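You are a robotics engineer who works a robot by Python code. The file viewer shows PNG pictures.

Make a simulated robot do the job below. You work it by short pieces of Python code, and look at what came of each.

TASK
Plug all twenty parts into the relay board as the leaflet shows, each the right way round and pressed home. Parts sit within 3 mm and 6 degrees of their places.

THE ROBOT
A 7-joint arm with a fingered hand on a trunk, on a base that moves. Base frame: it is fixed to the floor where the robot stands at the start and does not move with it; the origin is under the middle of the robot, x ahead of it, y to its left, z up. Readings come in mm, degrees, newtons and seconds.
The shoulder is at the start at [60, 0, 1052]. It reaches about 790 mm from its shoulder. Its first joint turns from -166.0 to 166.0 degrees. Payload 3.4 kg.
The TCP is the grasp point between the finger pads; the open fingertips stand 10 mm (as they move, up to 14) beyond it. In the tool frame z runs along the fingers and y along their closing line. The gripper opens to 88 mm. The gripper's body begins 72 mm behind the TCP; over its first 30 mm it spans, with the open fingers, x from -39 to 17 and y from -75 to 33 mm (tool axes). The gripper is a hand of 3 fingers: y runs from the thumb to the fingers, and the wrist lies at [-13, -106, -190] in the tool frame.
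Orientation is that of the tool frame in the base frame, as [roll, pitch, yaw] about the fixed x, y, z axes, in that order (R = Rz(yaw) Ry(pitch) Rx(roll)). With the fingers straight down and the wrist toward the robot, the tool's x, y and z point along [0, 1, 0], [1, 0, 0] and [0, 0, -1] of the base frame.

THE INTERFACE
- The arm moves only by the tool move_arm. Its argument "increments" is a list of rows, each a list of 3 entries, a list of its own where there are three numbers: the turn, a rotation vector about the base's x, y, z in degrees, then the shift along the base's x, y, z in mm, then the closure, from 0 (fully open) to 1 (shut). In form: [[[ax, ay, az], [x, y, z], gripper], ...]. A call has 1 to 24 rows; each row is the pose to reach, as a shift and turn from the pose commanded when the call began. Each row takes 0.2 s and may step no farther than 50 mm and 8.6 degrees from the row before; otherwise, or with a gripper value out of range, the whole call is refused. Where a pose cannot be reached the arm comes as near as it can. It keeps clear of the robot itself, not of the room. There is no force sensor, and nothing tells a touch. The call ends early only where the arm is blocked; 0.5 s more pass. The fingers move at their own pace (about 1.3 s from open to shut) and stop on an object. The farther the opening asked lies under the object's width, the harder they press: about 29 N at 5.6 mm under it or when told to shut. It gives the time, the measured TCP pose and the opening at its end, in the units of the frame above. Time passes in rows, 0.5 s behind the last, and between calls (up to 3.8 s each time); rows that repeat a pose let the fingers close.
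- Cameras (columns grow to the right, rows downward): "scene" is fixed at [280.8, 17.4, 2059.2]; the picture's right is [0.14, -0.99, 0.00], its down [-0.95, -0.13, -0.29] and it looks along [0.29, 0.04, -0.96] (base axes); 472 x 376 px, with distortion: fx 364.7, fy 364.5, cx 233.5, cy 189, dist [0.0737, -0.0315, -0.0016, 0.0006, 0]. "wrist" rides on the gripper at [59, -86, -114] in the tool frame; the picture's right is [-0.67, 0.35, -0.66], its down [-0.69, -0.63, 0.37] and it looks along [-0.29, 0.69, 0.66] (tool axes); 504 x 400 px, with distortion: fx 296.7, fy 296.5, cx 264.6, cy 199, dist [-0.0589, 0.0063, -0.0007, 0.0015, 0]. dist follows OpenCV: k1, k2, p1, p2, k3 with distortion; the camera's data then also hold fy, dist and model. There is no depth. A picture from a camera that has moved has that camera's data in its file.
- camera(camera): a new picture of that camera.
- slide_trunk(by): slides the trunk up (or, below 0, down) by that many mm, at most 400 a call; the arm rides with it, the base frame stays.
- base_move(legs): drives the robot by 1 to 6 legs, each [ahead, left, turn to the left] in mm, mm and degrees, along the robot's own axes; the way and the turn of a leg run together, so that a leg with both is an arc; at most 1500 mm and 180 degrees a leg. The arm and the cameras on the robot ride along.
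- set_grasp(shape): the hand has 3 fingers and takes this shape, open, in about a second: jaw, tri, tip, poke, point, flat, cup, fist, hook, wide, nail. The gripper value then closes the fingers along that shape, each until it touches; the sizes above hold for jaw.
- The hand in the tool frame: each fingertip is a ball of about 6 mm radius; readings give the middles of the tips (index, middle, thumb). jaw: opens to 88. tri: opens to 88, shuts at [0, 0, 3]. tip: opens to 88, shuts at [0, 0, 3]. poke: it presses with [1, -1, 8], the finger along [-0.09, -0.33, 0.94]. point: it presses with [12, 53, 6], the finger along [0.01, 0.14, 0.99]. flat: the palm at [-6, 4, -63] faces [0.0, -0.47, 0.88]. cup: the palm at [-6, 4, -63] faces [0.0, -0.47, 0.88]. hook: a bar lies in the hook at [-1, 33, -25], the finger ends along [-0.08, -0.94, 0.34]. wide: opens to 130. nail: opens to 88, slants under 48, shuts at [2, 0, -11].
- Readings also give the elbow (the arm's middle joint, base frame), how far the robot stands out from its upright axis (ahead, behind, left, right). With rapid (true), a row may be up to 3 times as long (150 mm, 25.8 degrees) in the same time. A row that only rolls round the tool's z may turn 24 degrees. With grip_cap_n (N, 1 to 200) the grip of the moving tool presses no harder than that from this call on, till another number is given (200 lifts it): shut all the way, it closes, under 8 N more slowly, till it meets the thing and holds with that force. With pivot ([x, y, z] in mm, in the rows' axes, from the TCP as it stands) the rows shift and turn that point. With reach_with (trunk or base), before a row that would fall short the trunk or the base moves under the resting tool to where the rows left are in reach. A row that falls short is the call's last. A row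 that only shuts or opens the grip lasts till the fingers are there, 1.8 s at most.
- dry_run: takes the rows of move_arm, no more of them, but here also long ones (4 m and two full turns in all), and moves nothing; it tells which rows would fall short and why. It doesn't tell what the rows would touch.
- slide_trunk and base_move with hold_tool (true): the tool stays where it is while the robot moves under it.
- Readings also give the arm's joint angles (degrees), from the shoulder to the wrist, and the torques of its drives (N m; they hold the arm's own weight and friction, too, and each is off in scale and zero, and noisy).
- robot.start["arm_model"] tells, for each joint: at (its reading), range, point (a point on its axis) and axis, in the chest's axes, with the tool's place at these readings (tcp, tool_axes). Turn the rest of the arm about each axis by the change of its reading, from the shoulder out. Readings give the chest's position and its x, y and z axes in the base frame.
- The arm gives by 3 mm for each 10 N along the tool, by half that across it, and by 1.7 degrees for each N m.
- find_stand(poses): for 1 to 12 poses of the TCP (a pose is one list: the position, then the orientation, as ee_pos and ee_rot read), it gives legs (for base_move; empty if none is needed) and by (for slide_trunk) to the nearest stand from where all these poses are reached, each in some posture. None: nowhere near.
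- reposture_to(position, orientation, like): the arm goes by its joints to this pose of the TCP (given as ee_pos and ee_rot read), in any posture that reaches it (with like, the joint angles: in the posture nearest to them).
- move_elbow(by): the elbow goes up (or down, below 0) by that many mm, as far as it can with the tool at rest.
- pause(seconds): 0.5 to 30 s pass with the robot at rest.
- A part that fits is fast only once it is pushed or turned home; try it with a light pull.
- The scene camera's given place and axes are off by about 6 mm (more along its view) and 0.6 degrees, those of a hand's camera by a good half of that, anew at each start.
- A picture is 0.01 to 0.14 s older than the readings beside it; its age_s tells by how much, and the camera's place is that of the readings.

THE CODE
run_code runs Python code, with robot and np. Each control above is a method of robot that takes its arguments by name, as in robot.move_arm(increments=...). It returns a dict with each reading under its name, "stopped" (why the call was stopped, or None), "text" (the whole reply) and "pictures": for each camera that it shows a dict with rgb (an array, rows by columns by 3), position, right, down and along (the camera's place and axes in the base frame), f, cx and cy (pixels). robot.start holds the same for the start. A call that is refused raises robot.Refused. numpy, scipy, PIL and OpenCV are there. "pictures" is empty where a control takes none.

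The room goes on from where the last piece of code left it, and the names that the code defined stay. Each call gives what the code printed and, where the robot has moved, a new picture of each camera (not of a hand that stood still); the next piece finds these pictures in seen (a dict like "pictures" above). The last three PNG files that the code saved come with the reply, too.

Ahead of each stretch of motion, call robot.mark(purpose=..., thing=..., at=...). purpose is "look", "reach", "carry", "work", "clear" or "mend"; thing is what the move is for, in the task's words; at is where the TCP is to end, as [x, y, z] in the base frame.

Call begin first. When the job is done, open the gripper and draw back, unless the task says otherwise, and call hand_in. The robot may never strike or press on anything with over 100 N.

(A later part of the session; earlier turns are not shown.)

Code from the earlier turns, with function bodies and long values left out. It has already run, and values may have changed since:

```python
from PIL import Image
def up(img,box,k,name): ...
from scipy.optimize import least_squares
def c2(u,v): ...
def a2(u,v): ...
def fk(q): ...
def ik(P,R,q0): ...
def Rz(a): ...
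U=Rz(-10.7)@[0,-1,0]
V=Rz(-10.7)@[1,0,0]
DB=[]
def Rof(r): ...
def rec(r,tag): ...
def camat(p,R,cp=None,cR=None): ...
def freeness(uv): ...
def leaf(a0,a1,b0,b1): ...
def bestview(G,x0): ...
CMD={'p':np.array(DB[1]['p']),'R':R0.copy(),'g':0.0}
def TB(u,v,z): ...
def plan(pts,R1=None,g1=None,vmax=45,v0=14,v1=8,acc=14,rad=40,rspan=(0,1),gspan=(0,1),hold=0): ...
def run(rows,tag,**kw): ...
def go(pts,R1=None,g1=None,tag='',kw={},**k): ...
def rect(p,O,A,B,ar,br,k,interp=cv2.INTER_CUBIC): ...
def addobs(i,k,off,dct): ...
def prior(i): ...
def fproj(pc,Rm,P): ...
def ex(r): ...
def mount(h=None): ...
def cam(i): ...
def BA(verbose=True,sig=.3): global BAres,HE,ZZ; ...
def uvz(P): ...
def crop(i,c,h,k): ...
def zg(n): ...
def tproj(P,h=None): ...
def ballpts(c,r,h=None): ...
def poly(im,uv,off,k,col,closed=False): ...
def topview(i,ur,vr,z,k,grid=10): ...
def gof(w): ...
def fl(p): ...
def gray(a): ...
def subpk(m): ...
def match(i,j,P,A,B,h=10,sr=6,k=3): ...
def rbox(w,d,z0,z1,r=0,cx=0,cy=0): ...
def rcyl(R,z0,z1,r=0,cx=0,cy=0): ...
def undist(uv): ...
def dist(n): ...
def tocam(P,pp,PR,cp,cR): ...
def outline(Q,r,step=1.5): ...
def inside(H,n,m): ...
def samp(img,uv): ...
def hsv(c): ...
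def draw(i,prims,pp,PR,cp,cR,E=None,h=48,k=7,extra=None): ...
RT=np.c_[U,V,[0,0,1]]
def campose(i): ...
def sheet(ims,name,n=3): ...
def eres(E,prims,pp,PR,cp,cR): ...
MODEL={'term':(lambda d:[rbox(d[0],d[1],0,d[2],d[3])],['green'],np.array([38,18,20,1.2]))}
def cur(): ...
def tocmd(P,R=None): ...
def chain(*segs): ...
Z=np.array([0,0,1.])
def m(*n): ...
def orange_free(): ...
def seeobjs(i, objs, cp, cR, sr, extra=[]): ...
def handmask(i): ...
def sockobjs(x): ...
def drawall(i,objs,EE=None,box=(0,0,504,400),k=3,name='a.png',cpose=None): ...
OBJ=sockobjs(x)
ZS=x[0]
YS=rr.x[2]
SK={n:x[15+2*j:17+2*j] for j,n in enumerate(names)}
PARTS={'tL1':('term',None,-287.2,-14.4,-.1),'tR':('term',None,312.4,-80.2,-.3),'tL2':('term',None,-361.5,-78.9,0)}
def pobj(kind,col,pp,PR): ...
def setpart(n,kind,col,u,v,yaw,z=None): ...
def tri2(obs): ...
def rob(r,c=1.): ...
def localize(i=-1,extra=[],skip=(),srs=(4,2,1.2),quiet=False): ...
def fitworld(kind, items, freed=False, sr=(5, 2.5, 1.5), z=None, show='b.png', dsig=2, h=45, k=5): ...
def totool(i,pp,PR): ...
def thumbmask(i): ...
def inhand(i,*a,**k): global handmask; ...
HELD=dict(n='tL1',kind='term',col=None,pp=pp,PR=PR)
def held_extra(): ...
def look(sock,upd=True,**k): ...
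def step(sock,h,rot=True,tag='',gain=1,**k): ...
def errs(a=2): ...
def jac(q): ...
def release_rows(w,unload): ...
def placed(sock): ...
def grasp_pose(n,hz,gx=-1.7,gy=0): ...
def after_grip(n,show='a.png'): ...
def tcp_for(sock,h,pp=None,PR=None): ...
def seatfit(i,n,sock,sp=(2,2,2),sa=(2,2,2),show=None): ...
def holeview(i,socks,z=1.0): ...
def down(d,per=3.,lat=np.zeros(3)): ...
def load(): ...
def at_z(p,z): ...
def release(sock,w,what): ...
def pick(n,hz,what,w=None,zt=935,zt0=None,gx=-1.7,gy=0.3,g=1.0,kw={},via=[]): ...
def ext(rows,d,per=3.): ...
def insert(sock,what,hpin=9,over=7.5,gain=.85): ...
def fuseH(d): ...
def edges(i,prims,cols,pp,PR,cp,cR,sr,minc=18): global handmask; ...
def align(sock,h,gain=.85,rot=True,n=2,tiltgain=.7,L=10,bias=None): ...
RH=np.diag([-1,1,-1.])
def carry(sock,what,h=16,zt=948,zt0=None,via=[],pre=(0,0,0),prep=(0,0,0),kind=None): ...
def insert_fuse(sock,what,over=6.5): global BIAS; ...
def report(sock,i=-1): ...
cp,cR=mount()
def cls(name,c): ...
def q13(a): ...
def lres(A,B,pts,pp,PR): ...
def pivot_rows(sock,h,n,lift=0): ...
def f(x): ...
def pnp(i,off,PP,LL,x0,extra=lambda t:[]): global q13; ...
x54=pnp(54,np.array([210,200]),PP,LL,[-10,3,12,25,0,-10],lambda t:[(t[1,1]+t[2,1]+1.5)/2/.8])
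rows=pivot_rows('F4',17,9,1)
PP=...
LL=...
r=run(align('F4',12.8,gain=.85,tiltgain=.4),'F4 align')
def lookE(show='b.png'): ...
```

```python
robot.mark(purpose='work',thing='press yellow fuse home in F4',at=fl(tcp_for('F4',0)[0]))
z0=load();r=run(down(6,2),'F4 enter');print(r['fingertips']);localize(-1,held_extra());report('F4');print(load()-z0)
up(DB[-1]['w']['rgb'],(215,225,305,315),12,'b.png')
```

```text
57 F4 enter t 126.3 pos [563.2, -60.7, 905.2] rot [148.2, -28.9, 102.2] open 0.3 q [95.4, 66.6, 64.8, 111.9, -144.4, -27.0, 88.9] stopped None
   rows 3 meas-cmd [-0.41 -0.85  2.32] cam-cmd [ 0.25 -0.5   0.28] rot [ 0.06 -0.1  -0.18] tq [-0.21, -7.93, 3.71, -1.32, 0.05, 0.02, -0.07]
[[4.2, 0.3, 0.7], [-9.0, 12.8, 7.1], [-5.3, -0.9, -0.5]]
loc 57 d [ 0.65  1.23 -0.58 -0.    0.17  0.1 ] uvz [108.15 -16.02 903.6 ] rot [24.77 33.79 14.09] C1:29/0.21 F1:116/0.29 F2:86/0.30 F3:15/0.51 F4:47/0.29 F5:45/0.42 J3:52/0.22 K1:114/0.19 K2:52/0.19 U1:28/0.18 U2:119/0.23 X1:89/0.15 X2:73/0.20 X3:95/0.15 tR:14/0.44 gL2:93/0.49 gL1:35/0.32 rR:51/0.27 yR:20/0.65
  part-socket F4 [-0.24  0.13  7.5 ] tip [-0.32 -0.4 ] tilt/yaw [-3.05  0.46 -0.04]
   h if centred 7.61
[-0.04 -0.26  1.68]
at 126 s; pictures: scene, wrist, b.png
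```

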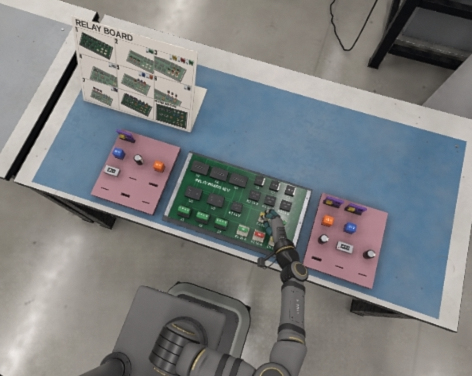

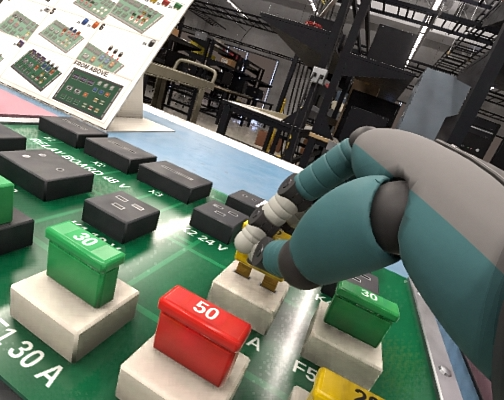

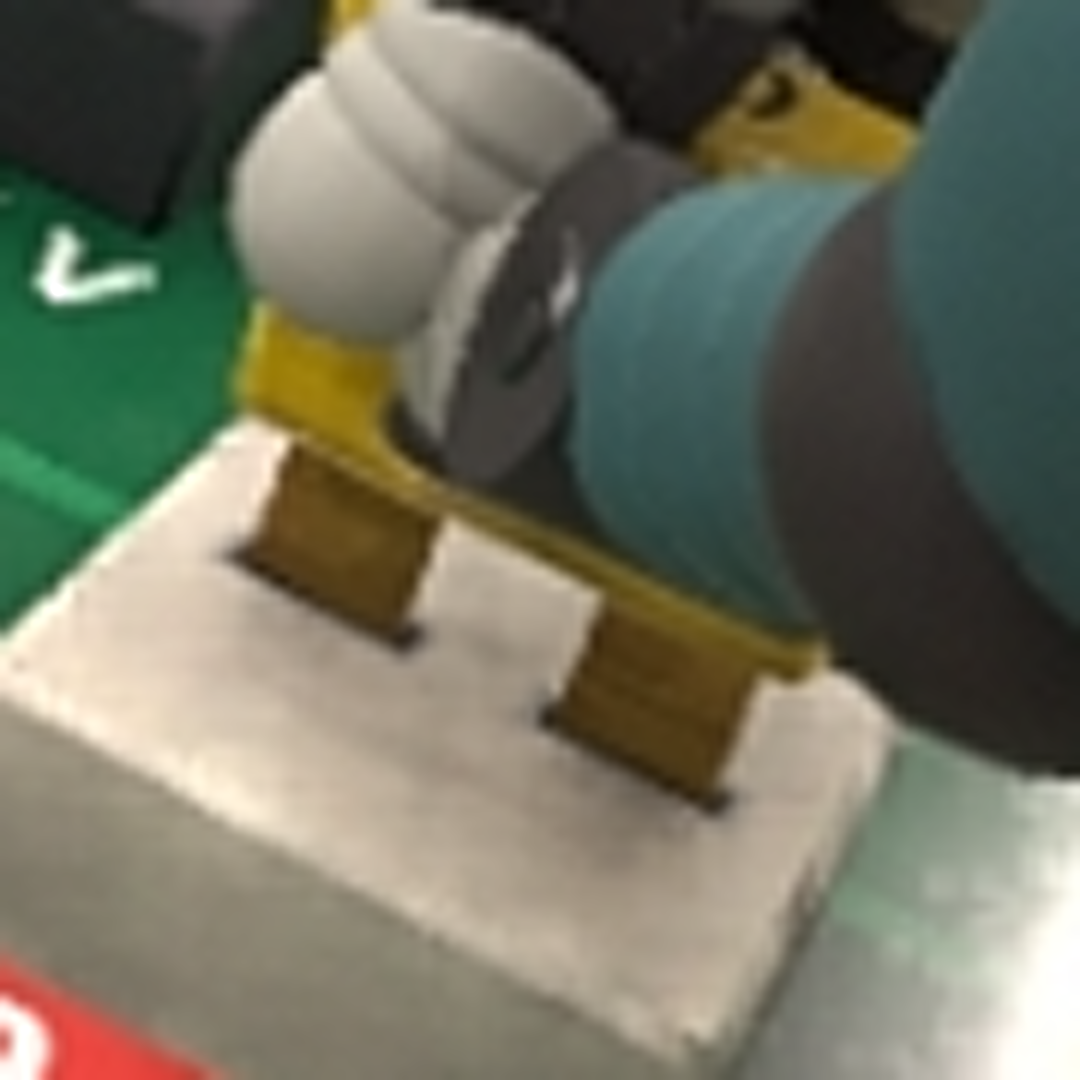

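```python
r=run(down(7,2.4),'F4 push',grip_cap_n=11);print(r['fingertips']);localize(-1,held_extra());report('F4');print(load()-z0)
up(DB[-1]['w']['rgb'],(215,215,315,315),11,'b.png')
Image.fromarray(draw(len(DB)-1,pobj('fuseE','yellow',0,0)[0],HELD['pp'],HELD['PR'],cp,cR,h=55,k=7)).save('a.png')
```

```text
58 F4 push t 127.2 pos [561.6, -61.0, 900.6] rot [148.1, -28.8, 102.4] open 0.8 q [94.2, 65.7, 62.8, 111.4, -140.6, -28.1, 85.2] stopped None
   rows 3 meas-cmd [-2.01 -1.15  4.72] cam-cmd [-0.59 -2.26  2.2 ] rot [-0.01 -0.21 -0.03] tq [0.3, -6.89, 1.34, -1.88, -0.37, 1.01, -0.19]
[[4.2, -1.3, 0.5], [-9.3, 13.9, 7.6], [-5.1, 2.1, -1.2]]
loc 58 d [ 1.06  1.65 -0.19 -0.    0.1   0.04] uvz [108.9  -16.71 899.15] rot [24.89 33.74 14.24] C1:31/0.28 F1:122/0.15 F2:107/0.39 F3:18/0.47 F4:43/0.14 F5:48/0.49 J3:56/0.19 K1:103/0.18 K2:54/0.23 U1:28/0.17 U2:121/0.31 X1:83/0.21 X2:54/0.25 X3:91/0.12 tR:10/0.61 gL2:61/0.47 gL1:14/0.75 rR:53/0.54 yR:42/0.13
  part-socket F4 [ 0.52 -0.5   3.08] tip [ 0.45 -1.01] tilt/yaw [-2.9   0.4   0.05]
   h if centred 2.75
[ 0.71 -0.95  4.23]
at 127 s; pictures: scene, wrist, b.png, a.png
```

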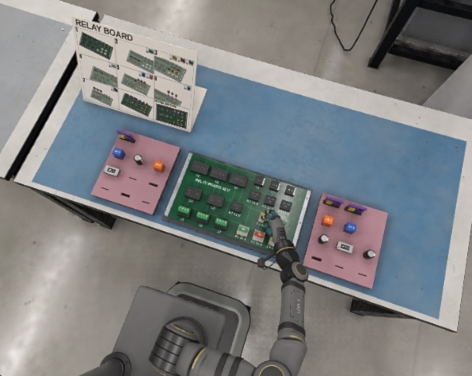

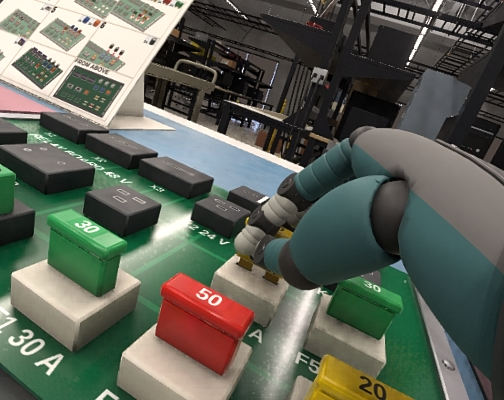

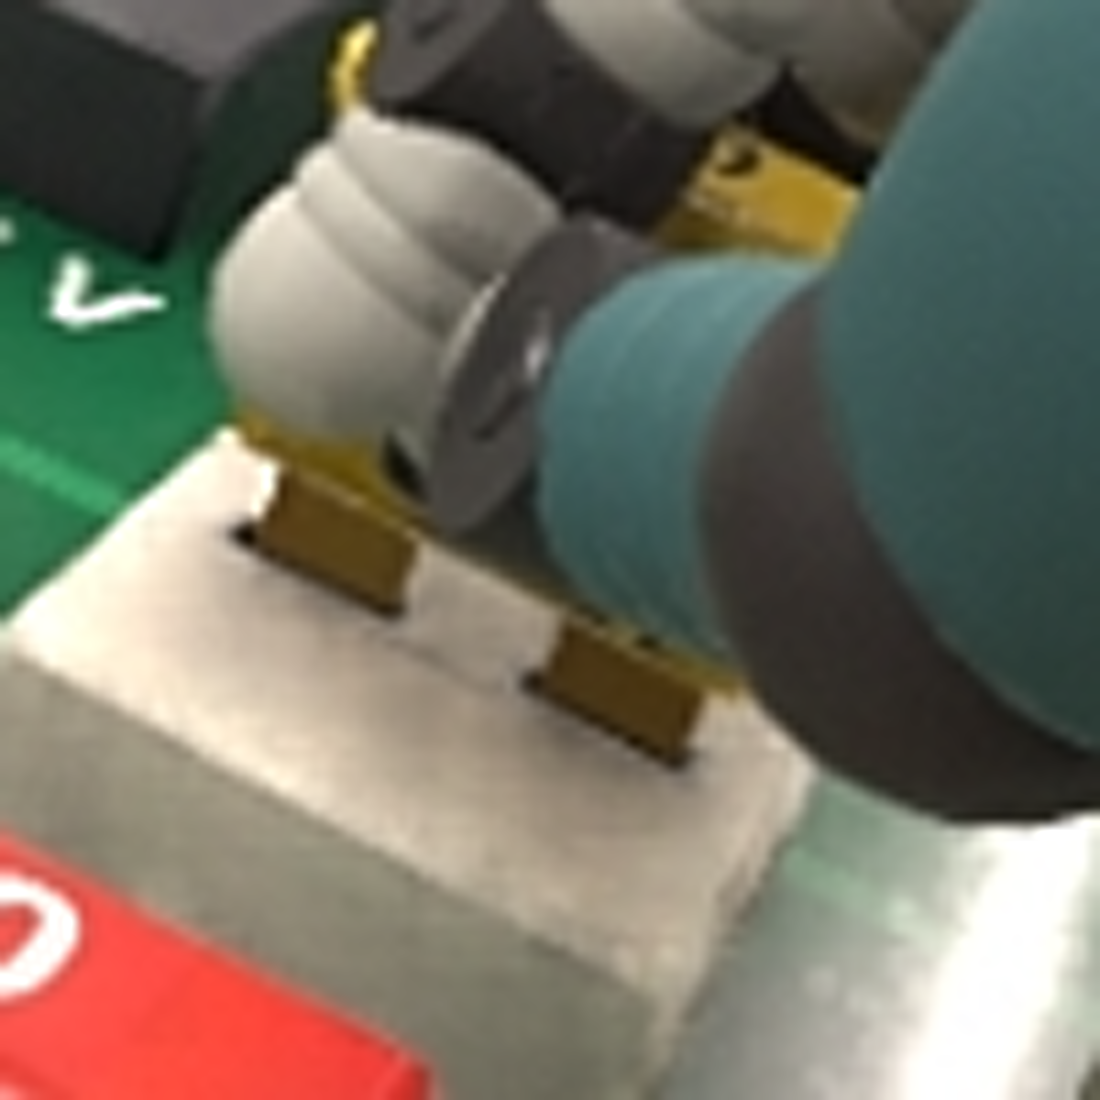

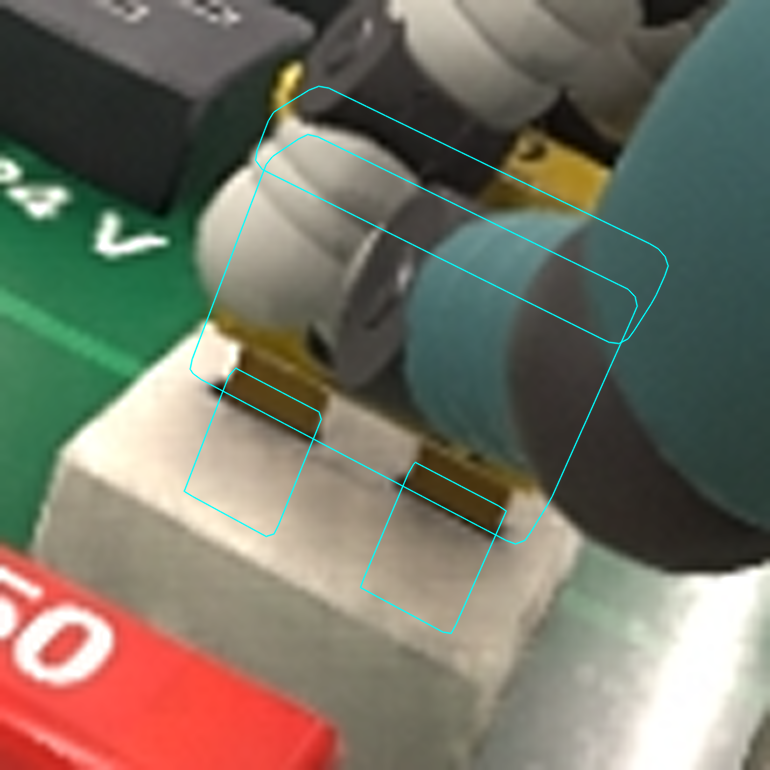

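```python
robot.mark(purpose='mend',thing='let go of the half-entered yellow fuse to grip it anew',at=fl(cur()[0]-U*30+Z*6))
rows=[[[0,0,0],fl(Z*z-U*u),1.0] for z,u in [(3.5,0),(4.5,0),(4.5,2),(5,8),(6,16),(8,24),(11,31)]]
print(robot.dry_run(increments=rows)['text'])
r=run(rows,'F4 slide off',grip_cap_n=1.5);print(r['fingertips']);localize(-1)
up(DB[-1]['w']['rgb'],(200,190,360,350),7,'b.png')
```

```text
every row is in reach
fingertips at the last pose, as now bent (base frame): [[568.0, -27.0, 908.0], [587.0, -35.0, 903.0], [572.0, -35.0, 906.0]]
59 F4 slide off t 129.0 pos [568.4, -30.4, 906.9] rot [148.5, -29.0, 102.2] open 1.5 q [94.8, 65.4, 66.0, 117.0, -137.2, -22.4, 82.9] stopped None
   rows 7 meas-cmd [-1.01 -1.05  0.02] cam-cmd [-0.75 -1.2  -1.98] rot [ 0.11  0.18 -0.04] tq [0.51, -7.72, 5.48, -1.1, 0.32, -0.31, 0.0]
[[5.0, 5.5, 2.9], [-9.4, 5.1, 2.8], [-1.2, -4.4, 1.6]]
loc 59 d [ 1.07  0.79  0.05 -0.12  0.07  0.01] uvz [ 78.05 -16.19 905.95] rot [24.65 33.73 14.1 ] F1:97/0.28 F2:31/0.44 F4:63/0.42 F5:15/0.26 J3:87/0.22 K1:135/0.15 K2:33/0.12 K4:24/0.17 U1:64/0.15 U2:117/0.20 X1:90/0.15 X2:77/0.16 X3:101/0.15 tR:25/0.74 gL2:93/0.21 rR:28/0.36
at 129 s; pictures: scene, wrist, b.png
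```

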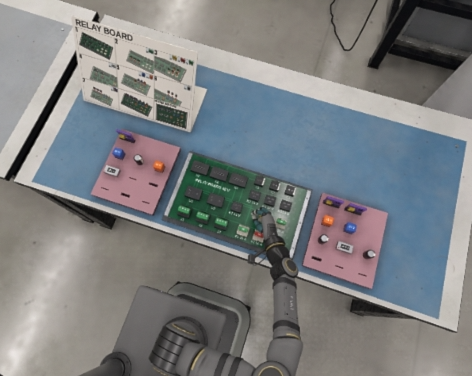

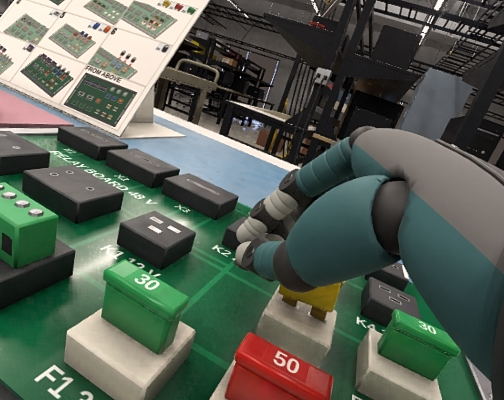

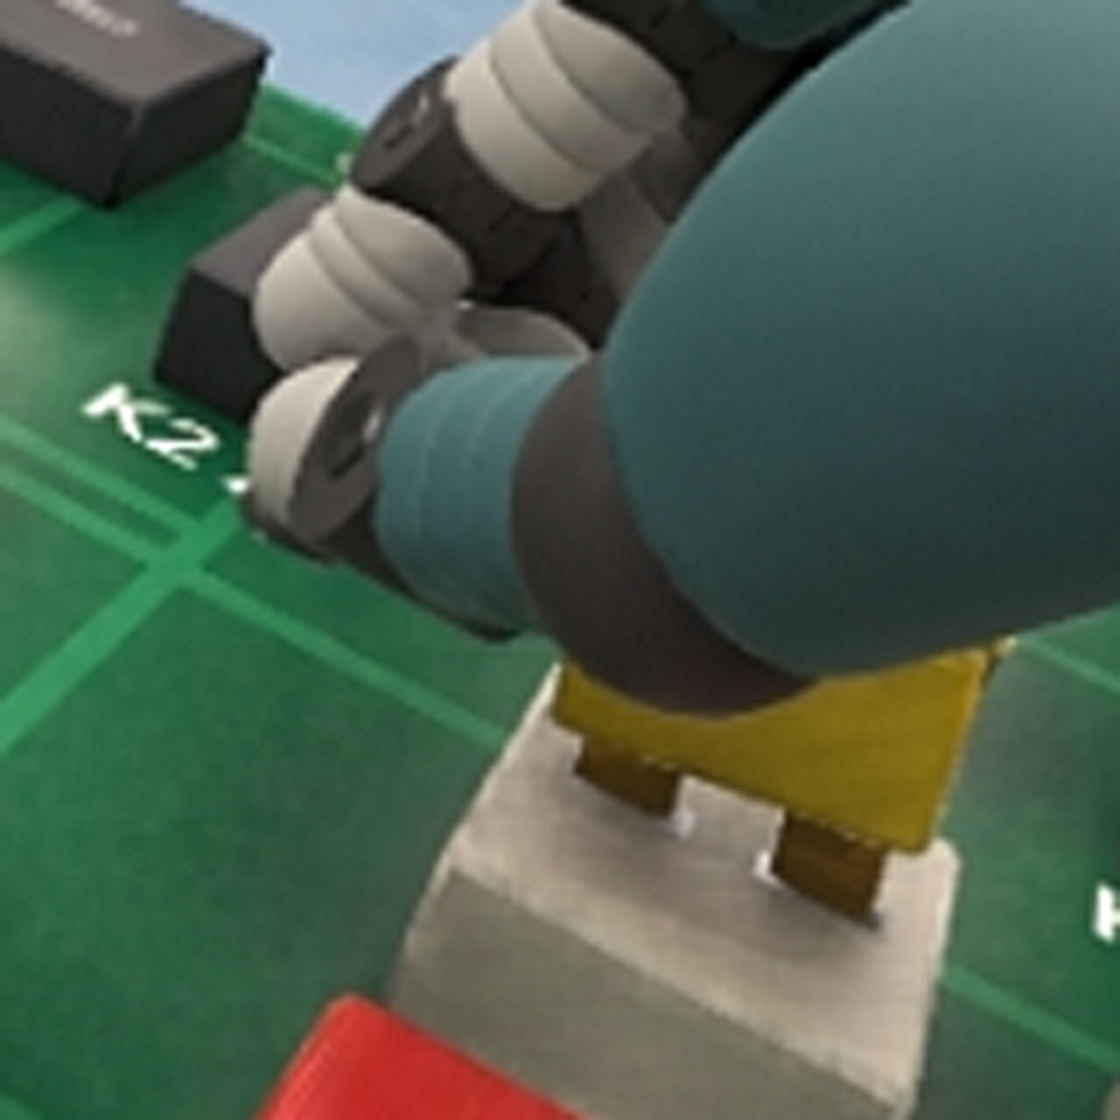

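```python
Rg=RT@Rz(YS)@RH;P=TB(*SK['F4'],ZS+7.5+16.3)-Rg@[-1.7,-.3,0]
robot.mark(purpose='mend',thing='grip the yellow fuse in F4 anew',at=fl(P))
G=P-RT@[.2,.8,-.3];c=CMD['p']
rows=chain(([at_z(c,938),at_z(G,938),G+Z*24],Rg,gof(30),dict(v0=8,vmax=14,acc=6,v1=8,rad=[14,10],rspan=(.05,1),gspan=(.2,.7))),([G],None,None,dict(v0=8,vmax=10,acc=3,v1=3,hold=1)))
t=robot.dry_run(increments=rows)['text'];print(t,len(rows));assert t.startswith('every row')
r=run(rows,'F4 regrip pose',grip_cap_n=26);localize(-1)
i=len(DB)-1;H=totool(i,TB(*SK['F4'],ZS+7.5),RT@Rz(YS));pp,PR,im=inhand(i,'fuse','yellow',*H,sp=(.5,.5,2),sa=(3,3,1),piv=H[0]+[0,0,8],show='a.png')
HELD.update(kind='fuse',pp=pp,PR=PR);report('F4')
```

```text
every row is in reach
fingertips at the last pose, as now bent (base frame): [[579.0, -61.0, 900.0], [575.0, -74.0, 900.0], [568.0, -65.0, 902.0]] 12
60 F4 regrip pose t 131.6 pos [570.6, -64.7, 903.8] rot [180.0, 0.0, 79.1] open 27.5 q [40.7, 19.7, 21.3, 116.6, -148.5, -12.1, 128.7] stopped None
   rows 12 meas-cmd [-1.07 -1.34  0.54] cam-cmd [-0.09 -0.61 -0.9 ] rot [ 0.   -0.   -0.18] tq [0.03, -7.23, 0.74, -4.01, 0.19, 0.38, -0.02]
loc 60 d [ 0.71  0.52 -0.47  0.    0.12 -0.07] uvz [111.18  -7.69 902.62] rot [-0.09 -0.06 -0.09] C1:79/0.15 C2:61/0.17 F1:141/0.44 F2:75/0.23 F3:24/0.09 F4:52/0.49 F5:55/0.23 K1:200/0.20 K2:134/0.16 K3:44/0.42 U2:68/0.16 X2:8/0.15 X3:153/0.25 oR:59/0.14 bR:19/0.11 gL2:21/0.23 gL1:27/0.25 rR:10/0.35
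inhand 60 d [ 0.6   0.26  0.51 -1.34 -5.08 -1.8 ] sd [0.3  0.41 0.8  0.76 0.73 0.63] base at [-0.15  0.37 16.5 ] n 75 med 0.27
  part-socket F4 [-1.3   0.06  6.95] tip [-0.42  0.31] tilt/yaw [ 1.32 -5.08  1.81]
   h if centred 6.15
at 132 s; pictures: scene, wrist, a.png
```

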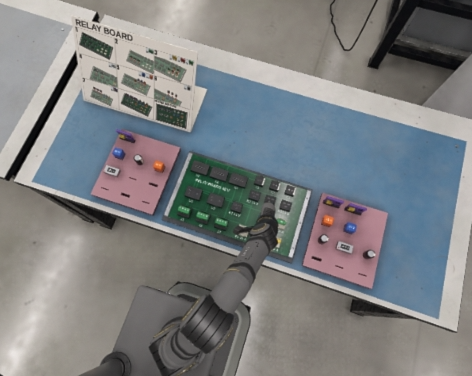

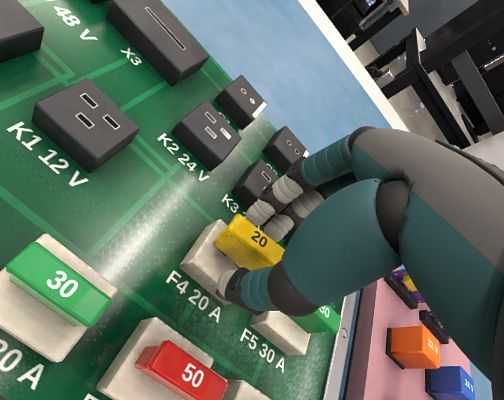

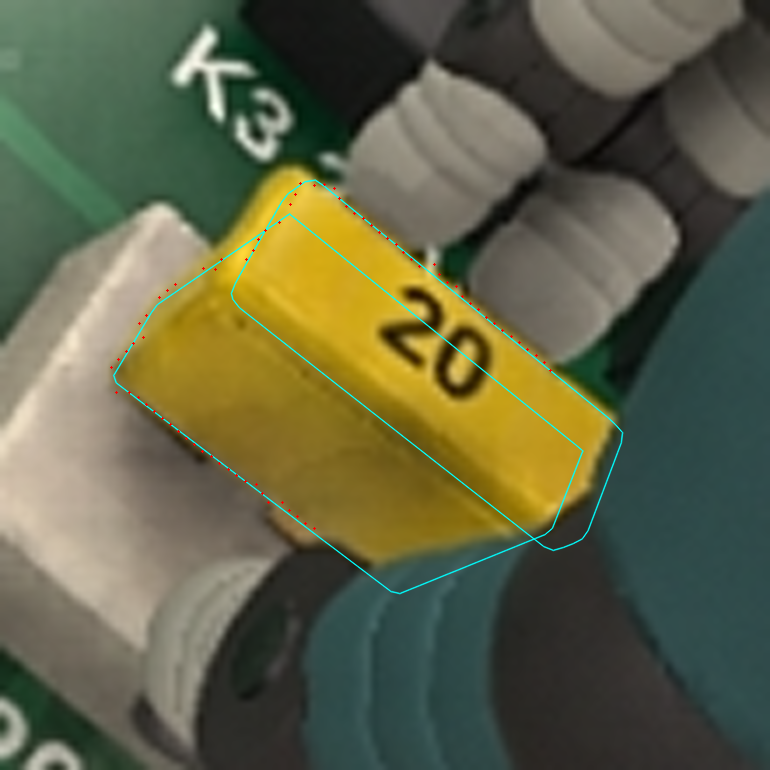

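```python
i=len(DB)-1
pp,PR,im=inhand(i,'fuse','yellow',HELD['pp'],ex([0,-3,0])@HELD['PR'],sp=(1,.5,1),sa=(2,3,1),piv=H[0]+[0,0,8],srs=(3,2,1.2),show='c.png');HELD.update(pp=pp,PR=PR);e,a=report('F4')
robot.mark(purpose='work',thing='press yellow fuse home in F4',at=fl(cur()[0]-Z*7))
arm=TB(*SK['F4'],ZS-1)-cur()[0];rv=V*min(7,-a[1]*.85)
rows=[[[0,0,0],[0,0,0],1.0]]+[[list(map(float,rv*f)),list(map(float,-Z*d-(ex(rv*f)@arm-arm))),1.0] for f,d in [(.35,1),(.7,2.5),(1,4.5),(1,6.5)]]
z0=load()[2];r=run(rows,'F4 level');print(r['fingertips'])
HELD['PR']=ex([0,1.5,0])@HELD['PR'];look('F4',sp=(1,1,1),sa=(2,3,2));print(load())
```

```text
inhand 60 d [ 0.13  0.09 -0.1  -0.55 -0.88  1.45] sd [0.25 0.36 0.66 0.63 0.43 0.54] base at [ 0.1   0.42 16.42] n 79 med 0.16
  part-socket F4 [-1.55  0.12  7.03] tip [0.02 0.41] tilt/yaw [ 1.7  -9.    0.37]
   h if centred 6.12
61 F4 level t 134.0 pos [571.3, -68.8, 900.6] rot [179.6, -6.8, 79.1] open 2.5 q [47.6, 22.8, 25.3, 114.1, -139.2, -17.4, 119.5] stopped None
   rows 5 meas-cmd [ 0.19 -2.5   3.84] cam-cmd [ 1.05 -2.16  2.65] rot [-0.27 -0.35 -0.23] tq [0.57, -4.8, 0.68, -1.09, -0.16, -0.44, -0.09]
[[5.4, 7.1, 4.0], [-5.9, 7.3, 2.9], [0.6, -8.1, 2.0]]
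inhand 61 d [ 0.92 -0.36  0.44  0.78 -1.95  0.89] sd [0.25 0.58 0.74 0.69 0.43 0.73] base at [ 0.56 -0.12 16.86] n 67 med 0.15
loc 61 d [ 0.46  0.89  0.08 -0.06  0.08 -0.08] uvz [114.96  -6.58 900.08] rot [ 0.33  6.7  -0.1 ] C1:82/0.20 C2:61/0.15 F1:174/0.36 F2:97/0.21 F3:28/0.20 F4:81/0.36 F5:54/0.35 K1:190/0.19 K2:132/0.26 K3:58/0.37 U2:75/0.14 X2:39/0.14 X3:147/0.13 oR:28/0.06 gL2:10/0.59 gL1:24/0.42 rR:20/0.29
  part-socket F4 [-0.21  0.81  4.24] tip [0.26 1.03] tilt/yaw [ 1.25 -2.7  -0.55]
   h if centred 5.11
[1.21 1.33 3.32]
at 134 s; pictures: scene, wrist, c.png, a.png
```

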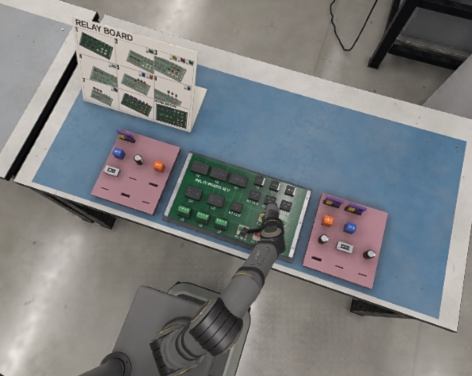

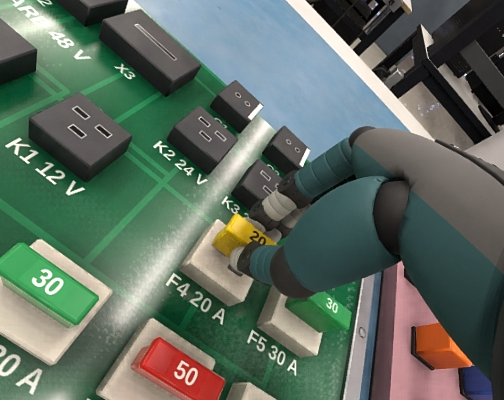

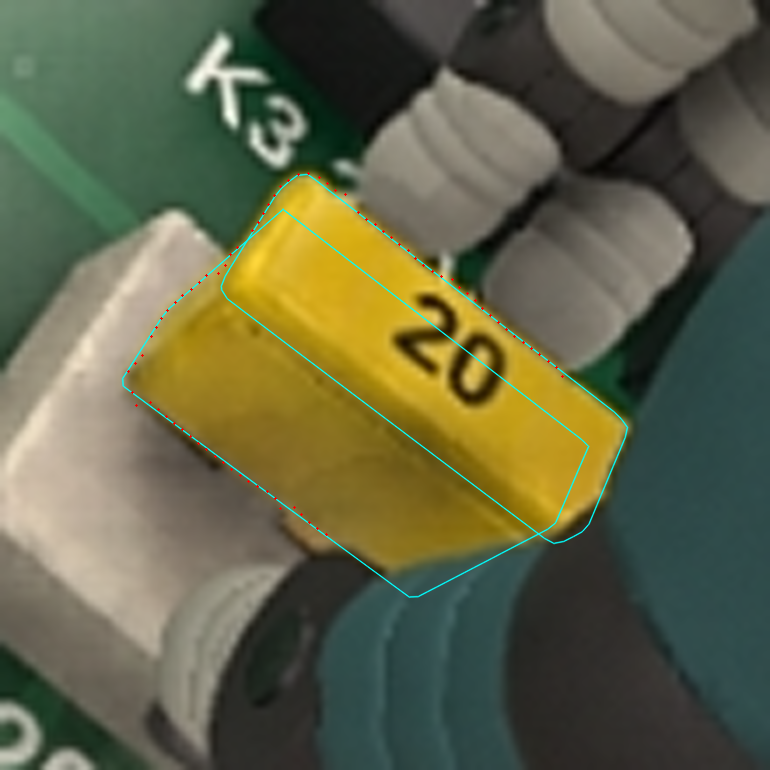

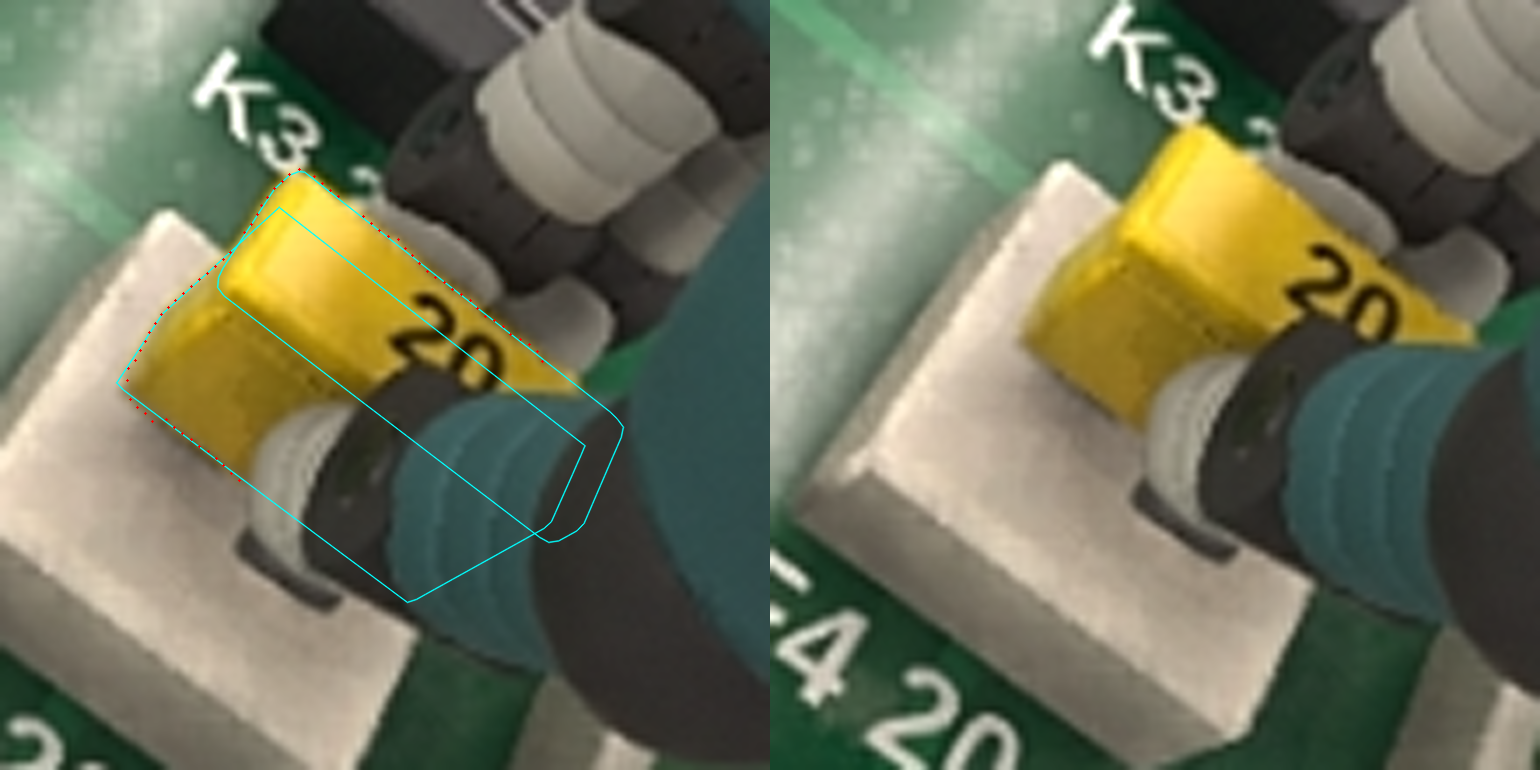

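```python
r=run(down(8.2,2.8),'F4 press');print(r['fingertips'])
look('F4',sp=(1,1,1),sa=(2,3,2));print(load())
```

```text
62 F4 press t 135.0 pos [573.1, -67.9, 893.7] rot [179.5, -6.7, 79.1] open 2.5 q [48.0, 23.9, 25.9, 114.2, -138.2, -16.2, 118.0] stopped None
   rows 3 meas-cmd [ 1.99 -1.6   5.14] cam-cmd [ 0.98 -3.66  4.49] rot [-0.39 -0.43 -0.24] tq [-0.54, -1.86, 0.7, 1.96, -0.39, -0.98, -0.13]
[[5.4, 7.1, 4.0], [-5.9, 7.3, 2.9], [0.6, -8.1, 2.0]]
inhand 62 d [-0.5   0.02 -0.58  1.65 -3.69  3.04] sd [0.25 0.58 0.73 0.7  0.43 0.73] base at [-0.82 -0.49 16.28] n 66 med 0.16
loc 62 d [0.07 1.06 0.53 0.06 0.04 0.04] uvz [114.99  -6.09 893.9 ] rot [ 0.47  6.76 -0.05] C1:84/0.21 C2:60/0.16 F1:164/0.83 F2:132/0.28 F3:38/0.15 F4:99/0.25 F5:62/0.28 K1:184/0.30 K2:137/0.31 K3:57/0.32 U2:74/0.11 X2:25/0.12 X3:176/0.14 gL2:22/0.62 gL1:28/0.29 rR:23/0.40
  part-socket F4 [ 1.24  0.96 -1.52] tip [2.34 0.82] tilt/yaw [-0.66 -6.33 -3.28]
   h if centred 0.26
[1.25 1.82 5.34]
at 135 s; pictures: scene, wrist, a.png
```

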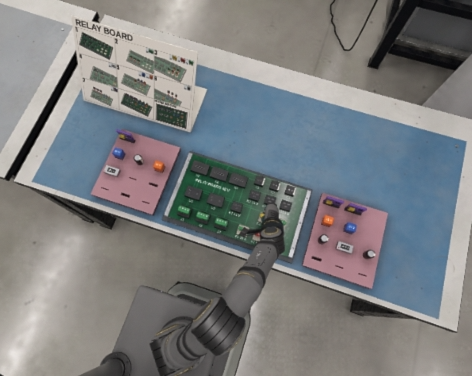

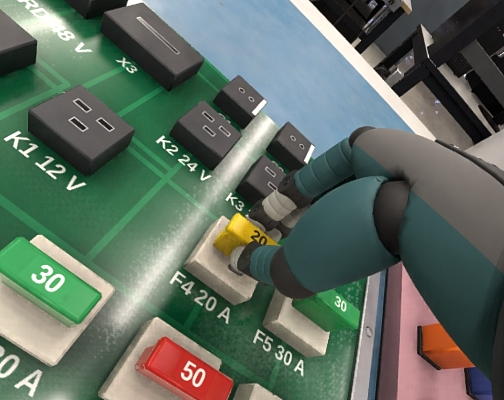

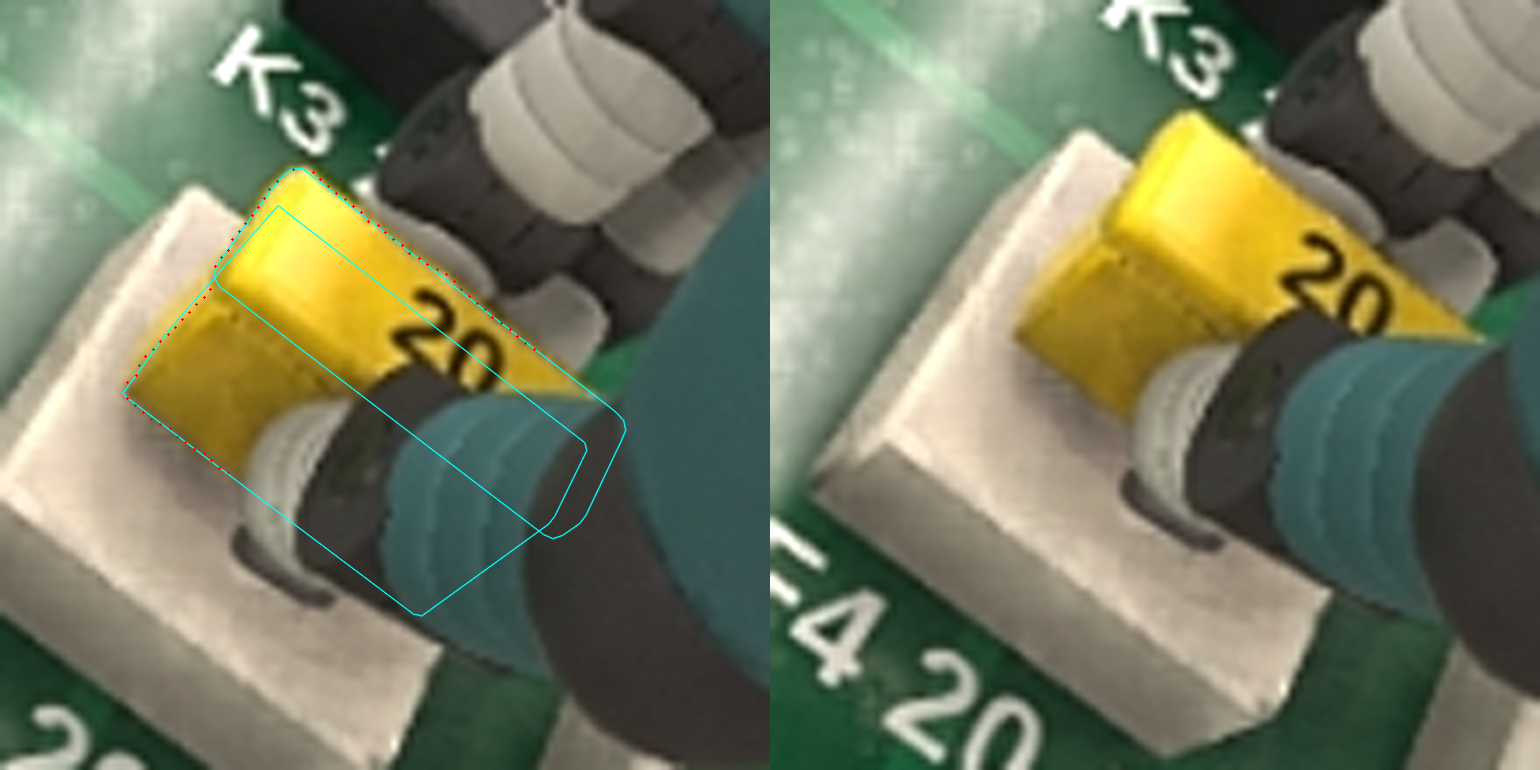

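```python
i=len(DB)-1
ims=[]
for dz in (0.3,1.5):
    H=totool(i,TB(*SK['F4'],ZS+dz),RT@Rz(YS));ims.append(draw(i,pobj('fuse2','yellow',0,0)[0],*H,cp,cR,h=45,k=8))
sheet(ims,'a.png')
```

```text
at 135 s; pictures: a.png
```

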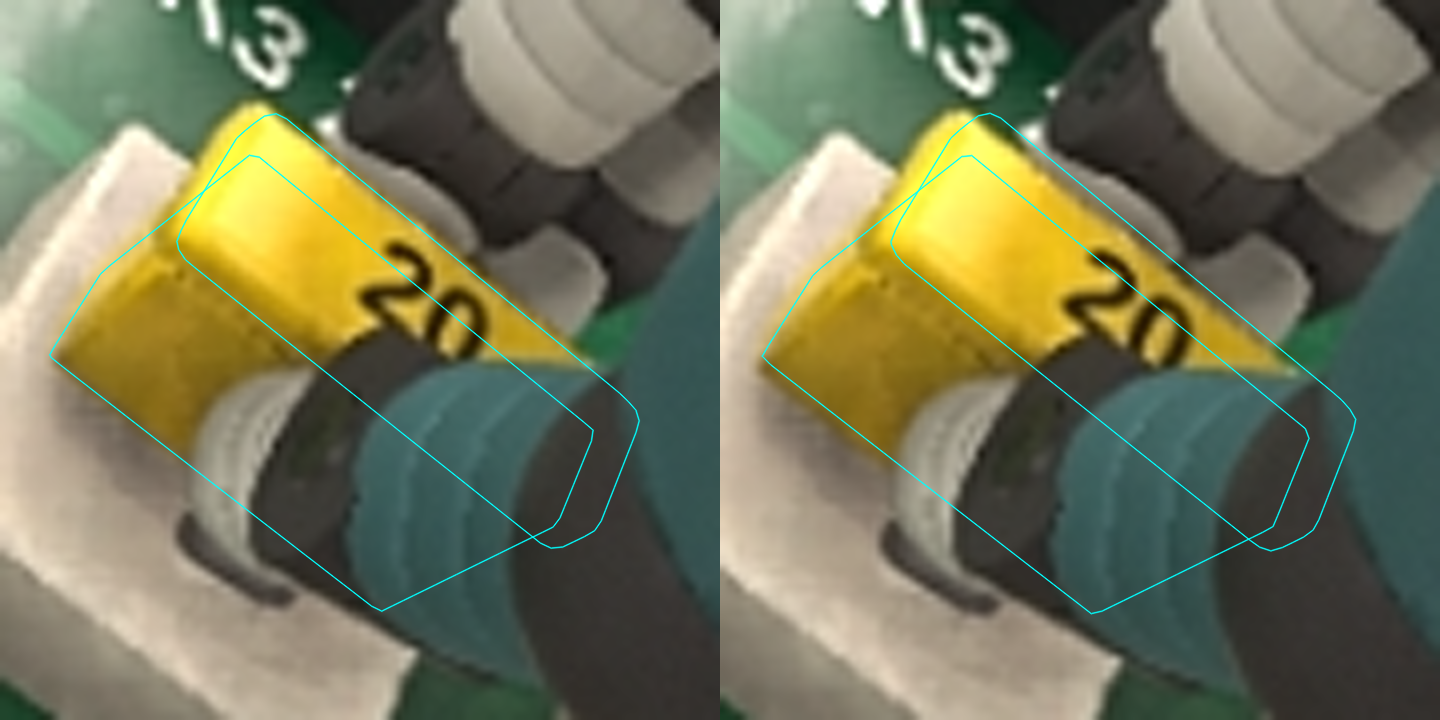

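```python
r=run(down(2,1,lat=U*2.6+V*.6),'F4 press2');print(r['fingertips'])
HELD['PR']=ex([0,2,-2])@HELD['PR'];look('F4',sp=(1,1,1),sa=(1.5,3,.7));print(load())
i=len(DB)-1;H=totool(i,TB(*SK['F4'],ZS+.3),RT@Rz(YS));Image.fromarray(draw(i,pobj('fuse2','yellow',0,0)[0],*H,cp,cR,h=45,k=8)).save('a.png')
```

```text
63 F4 press2 t 135.7 pos [573.6, -69.3, 892.4] rot [179.6, -6.9, 79.2] open 2.9 q [47.9, 24.4, 25.6, 113.7, -138.3, -16.5, 118.0] stopped None
   rows 2 meas-cmd [ 2.38 -0.34  5.84] cam-cmd [ 0.57 -0.62  4.91] rot [-0.17 -0.37 -0.13] tq [0.29, -2.17, -1.05, 0.51, -0.68, -0.14, -0.23]
[[5.2, 5.8, 3.8], [-5.3, 6.9, 2.3], [1.0, -8.7, 2.1]]
inhand 63 d [ 0.98 -0.13  0.09  0.7   3.7  -0.23] sd [0.24 0.56 0.71 0.66 0.48 0.53] base at [ 1.02 -0.78 16.38] n 66 med 0.11
loc 63 d [ 0.29  0.81  1.18 -0.07  0.08 -0.11] uvz [115.69  -5.64 893.11] rot [ 0.37  6.77 -0.06] C1:79/0.20 C2:62/0.15 F1:180/0.38 F2:118/0.33 F3:25/0.34 F4:77/0.39 F5:58/0.32 K1:191/0.19 K2:133/0.29 K3:56/0.33 U2:70/0.09 X2:24/0.22 X3:164/0.19 gL2:10/0.77 gL1:26/0.47 rR:23/0.20
  part-socket F4 [ 0.09  1.1  -2.2 ] tip [0.2 0.9] tilt/yaw [-1.15 -0.65 -0.91]
   h if centred -0.86
[-0.65  1.67  6.55]
at 136 s; pictures: scene, wrist, a.png
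```

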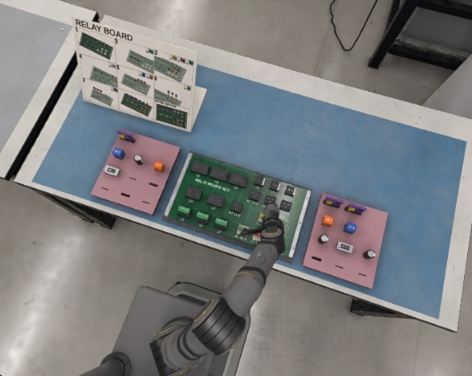

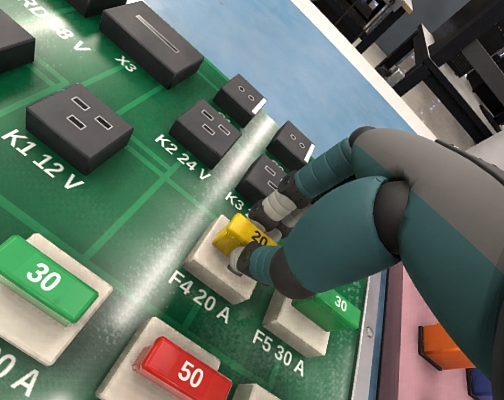

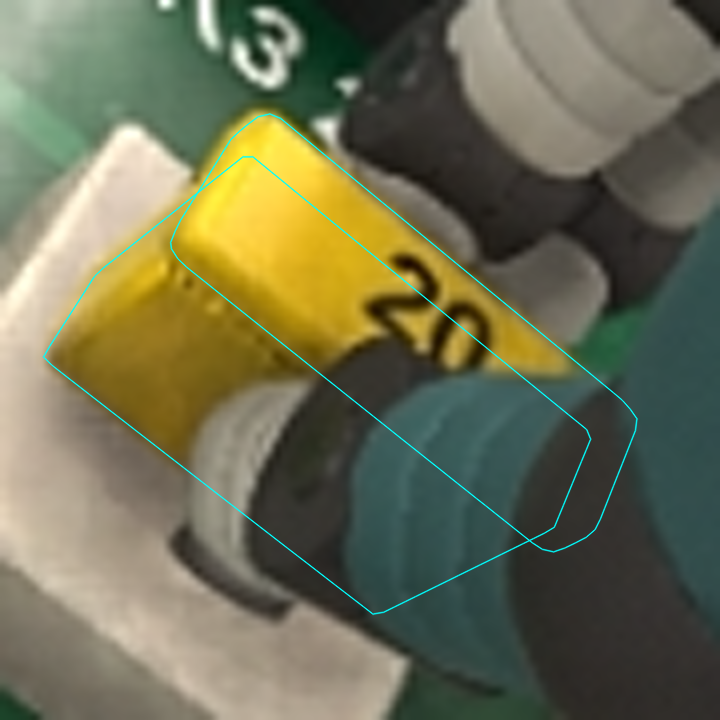

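```python
def multifit(n,sock,ims,kind=None,show=None,srs=(2.5,1.5,1.2),h=48,k=4):
    kind=kind or PARTS[n][0];col=PARTS[n][1];pr,co,_,_=pobj(kind,col,0,0);x=np.zeros(6)
    ps=lambda x:(TB(SK[sock][0]+x[0],SK[sock][1]+x[1],ZS+x[2]),RT@ex(x[3:])@Rz(YS))
    for sr in srs:
        EE={}
        for i in ims:
            c=campose(i);E=edges(i,pr,co,*ps(x),*c,sr)
            for m_,(p2,c2_,pp2,PR2) in OBJ.items():
                if m_ in(n,sock) or not len(E): continue
                if np.linalg.norm(pp2-c[0])<np.linalg.norm(ps(x)[0]-c[0]) and m_ not in SK:
                    Q=tocam(np.vstack([P for P,r in p2]),pp2,PR2,*c)
                    if Q[:,2].min()>20: E=E[~inside(outline(Q,1)[3],E[:,1:3],2)]
            if len(E)>10: EE[i]=E
        CP={i:campose(i) for i in EE};c=.3*sr+.1
        r=least_squares(lambda x:np.concatenate([x/3]+[rob(eres(E,pr,*ps(x),*CP[i])/c)*c/.7 for i,E in EE.items()]),x,max_nfev=20);x=r.x
    print(n,sock,'offset',x[:3],'rot',x[3:],'sd',np.sqrt(np.diag(np.linalg.inv(r.jac.T@r.jac))),{i:len(E) for i,E in EE.items()})
    out=[draw(i,pr,*ps(x),*CP[i],E,h=h,k=k) for i,E in EE.items()]
    if show: sheet(out,show,4)
    return x
multifit('gL2','F1',[39,42,45,48,51,55,57,59,60],'fuse2')
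multifit('rR','F2',[45,48,52,53,54,55,57,58,60],'fuse2')
multifit('yR','F3',[52,53,54],'fuse2')
multifit('gL1','F5',[51,55,57,59],'fuse2')
multifit('tL1','J1',[16,17,19,22,24]);multifit('tL2','J2',[22,24,27,30]);multifit('tR','J3',[27,30,39,42,59])
sheet([crop(57,(85,275),60,6)[0],crop(57,(205,335),60,6)[0],crop(59,(420,345),55,6)[0].copy()[:660,:660].repeat(1,0) if False else crop(59,(420,340),60,6)[0],crop(53,(385,350),60,6)[0]],'a.png',2)
```

```text
gL2 F1 offset [-0.08  0.17  0.15] rot [0.02 0.28 0.33] sd [0.04 0.03 0.04 0.09 0.13 0.1 ] {39: 129, 42: 142, 45: 139, 48: 169, 51: 112, 55: 162, 57: 168, 59: 161, 60: 120}
rR F2 offset [-0.33  0.11  0.6 ] rot [-0.01 -0.9  -0.01] sd [0.03 0.03 0.02 0.09 0.11 0.1 ] {45: 132, 48: 144, 52: 119, 53: 88, 54: 87, 55: 174, 57: 181, 58: 202, 60: 111}
yR F3 offset [-0.2  -0.49  1.78] rot [-0.09 -2.87 -1.69] sd [0.34 0.08 0.25 0.33 0.97 0.2 ] {52: 21, 53: 57, 54: 71}
gL1 F5 offset [ 0.18 -0.07  0.87] rot [ 1.08 -0.94 -0.97] sd [0.07 0.12 0.08 0.45 0.26 0.36] {51: 83, 55: 112, 57: 95, 59: 76}
tL1 J1 offset [ 0.13 -0.18  1.09] rot [2.26 0.43 0.15] sd [0.07 0.06 0.11 0.23 0.24 0.17] {16: 177, 17: 181, 19: 198, 22: 141, 24: 134}
tL2 J2 offset [-0.15  0.18  0.29] rot [1.24 0.25 0.06] sd [0.08 0.07 0.1  0.29 0.28 0.22] {22: 162, 24: 183, 27: 113, 30: 87}
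tR J3 offset [-0.08  0.1   0.47] rot [1.22 0.2  0.16] sd [0.06 0.06 0.08 0.27 0.22 0.19] {27: 168, 30: 160, 39: 148, 42: 136, 59: 111}
at 136 s; pictures: a.png
```

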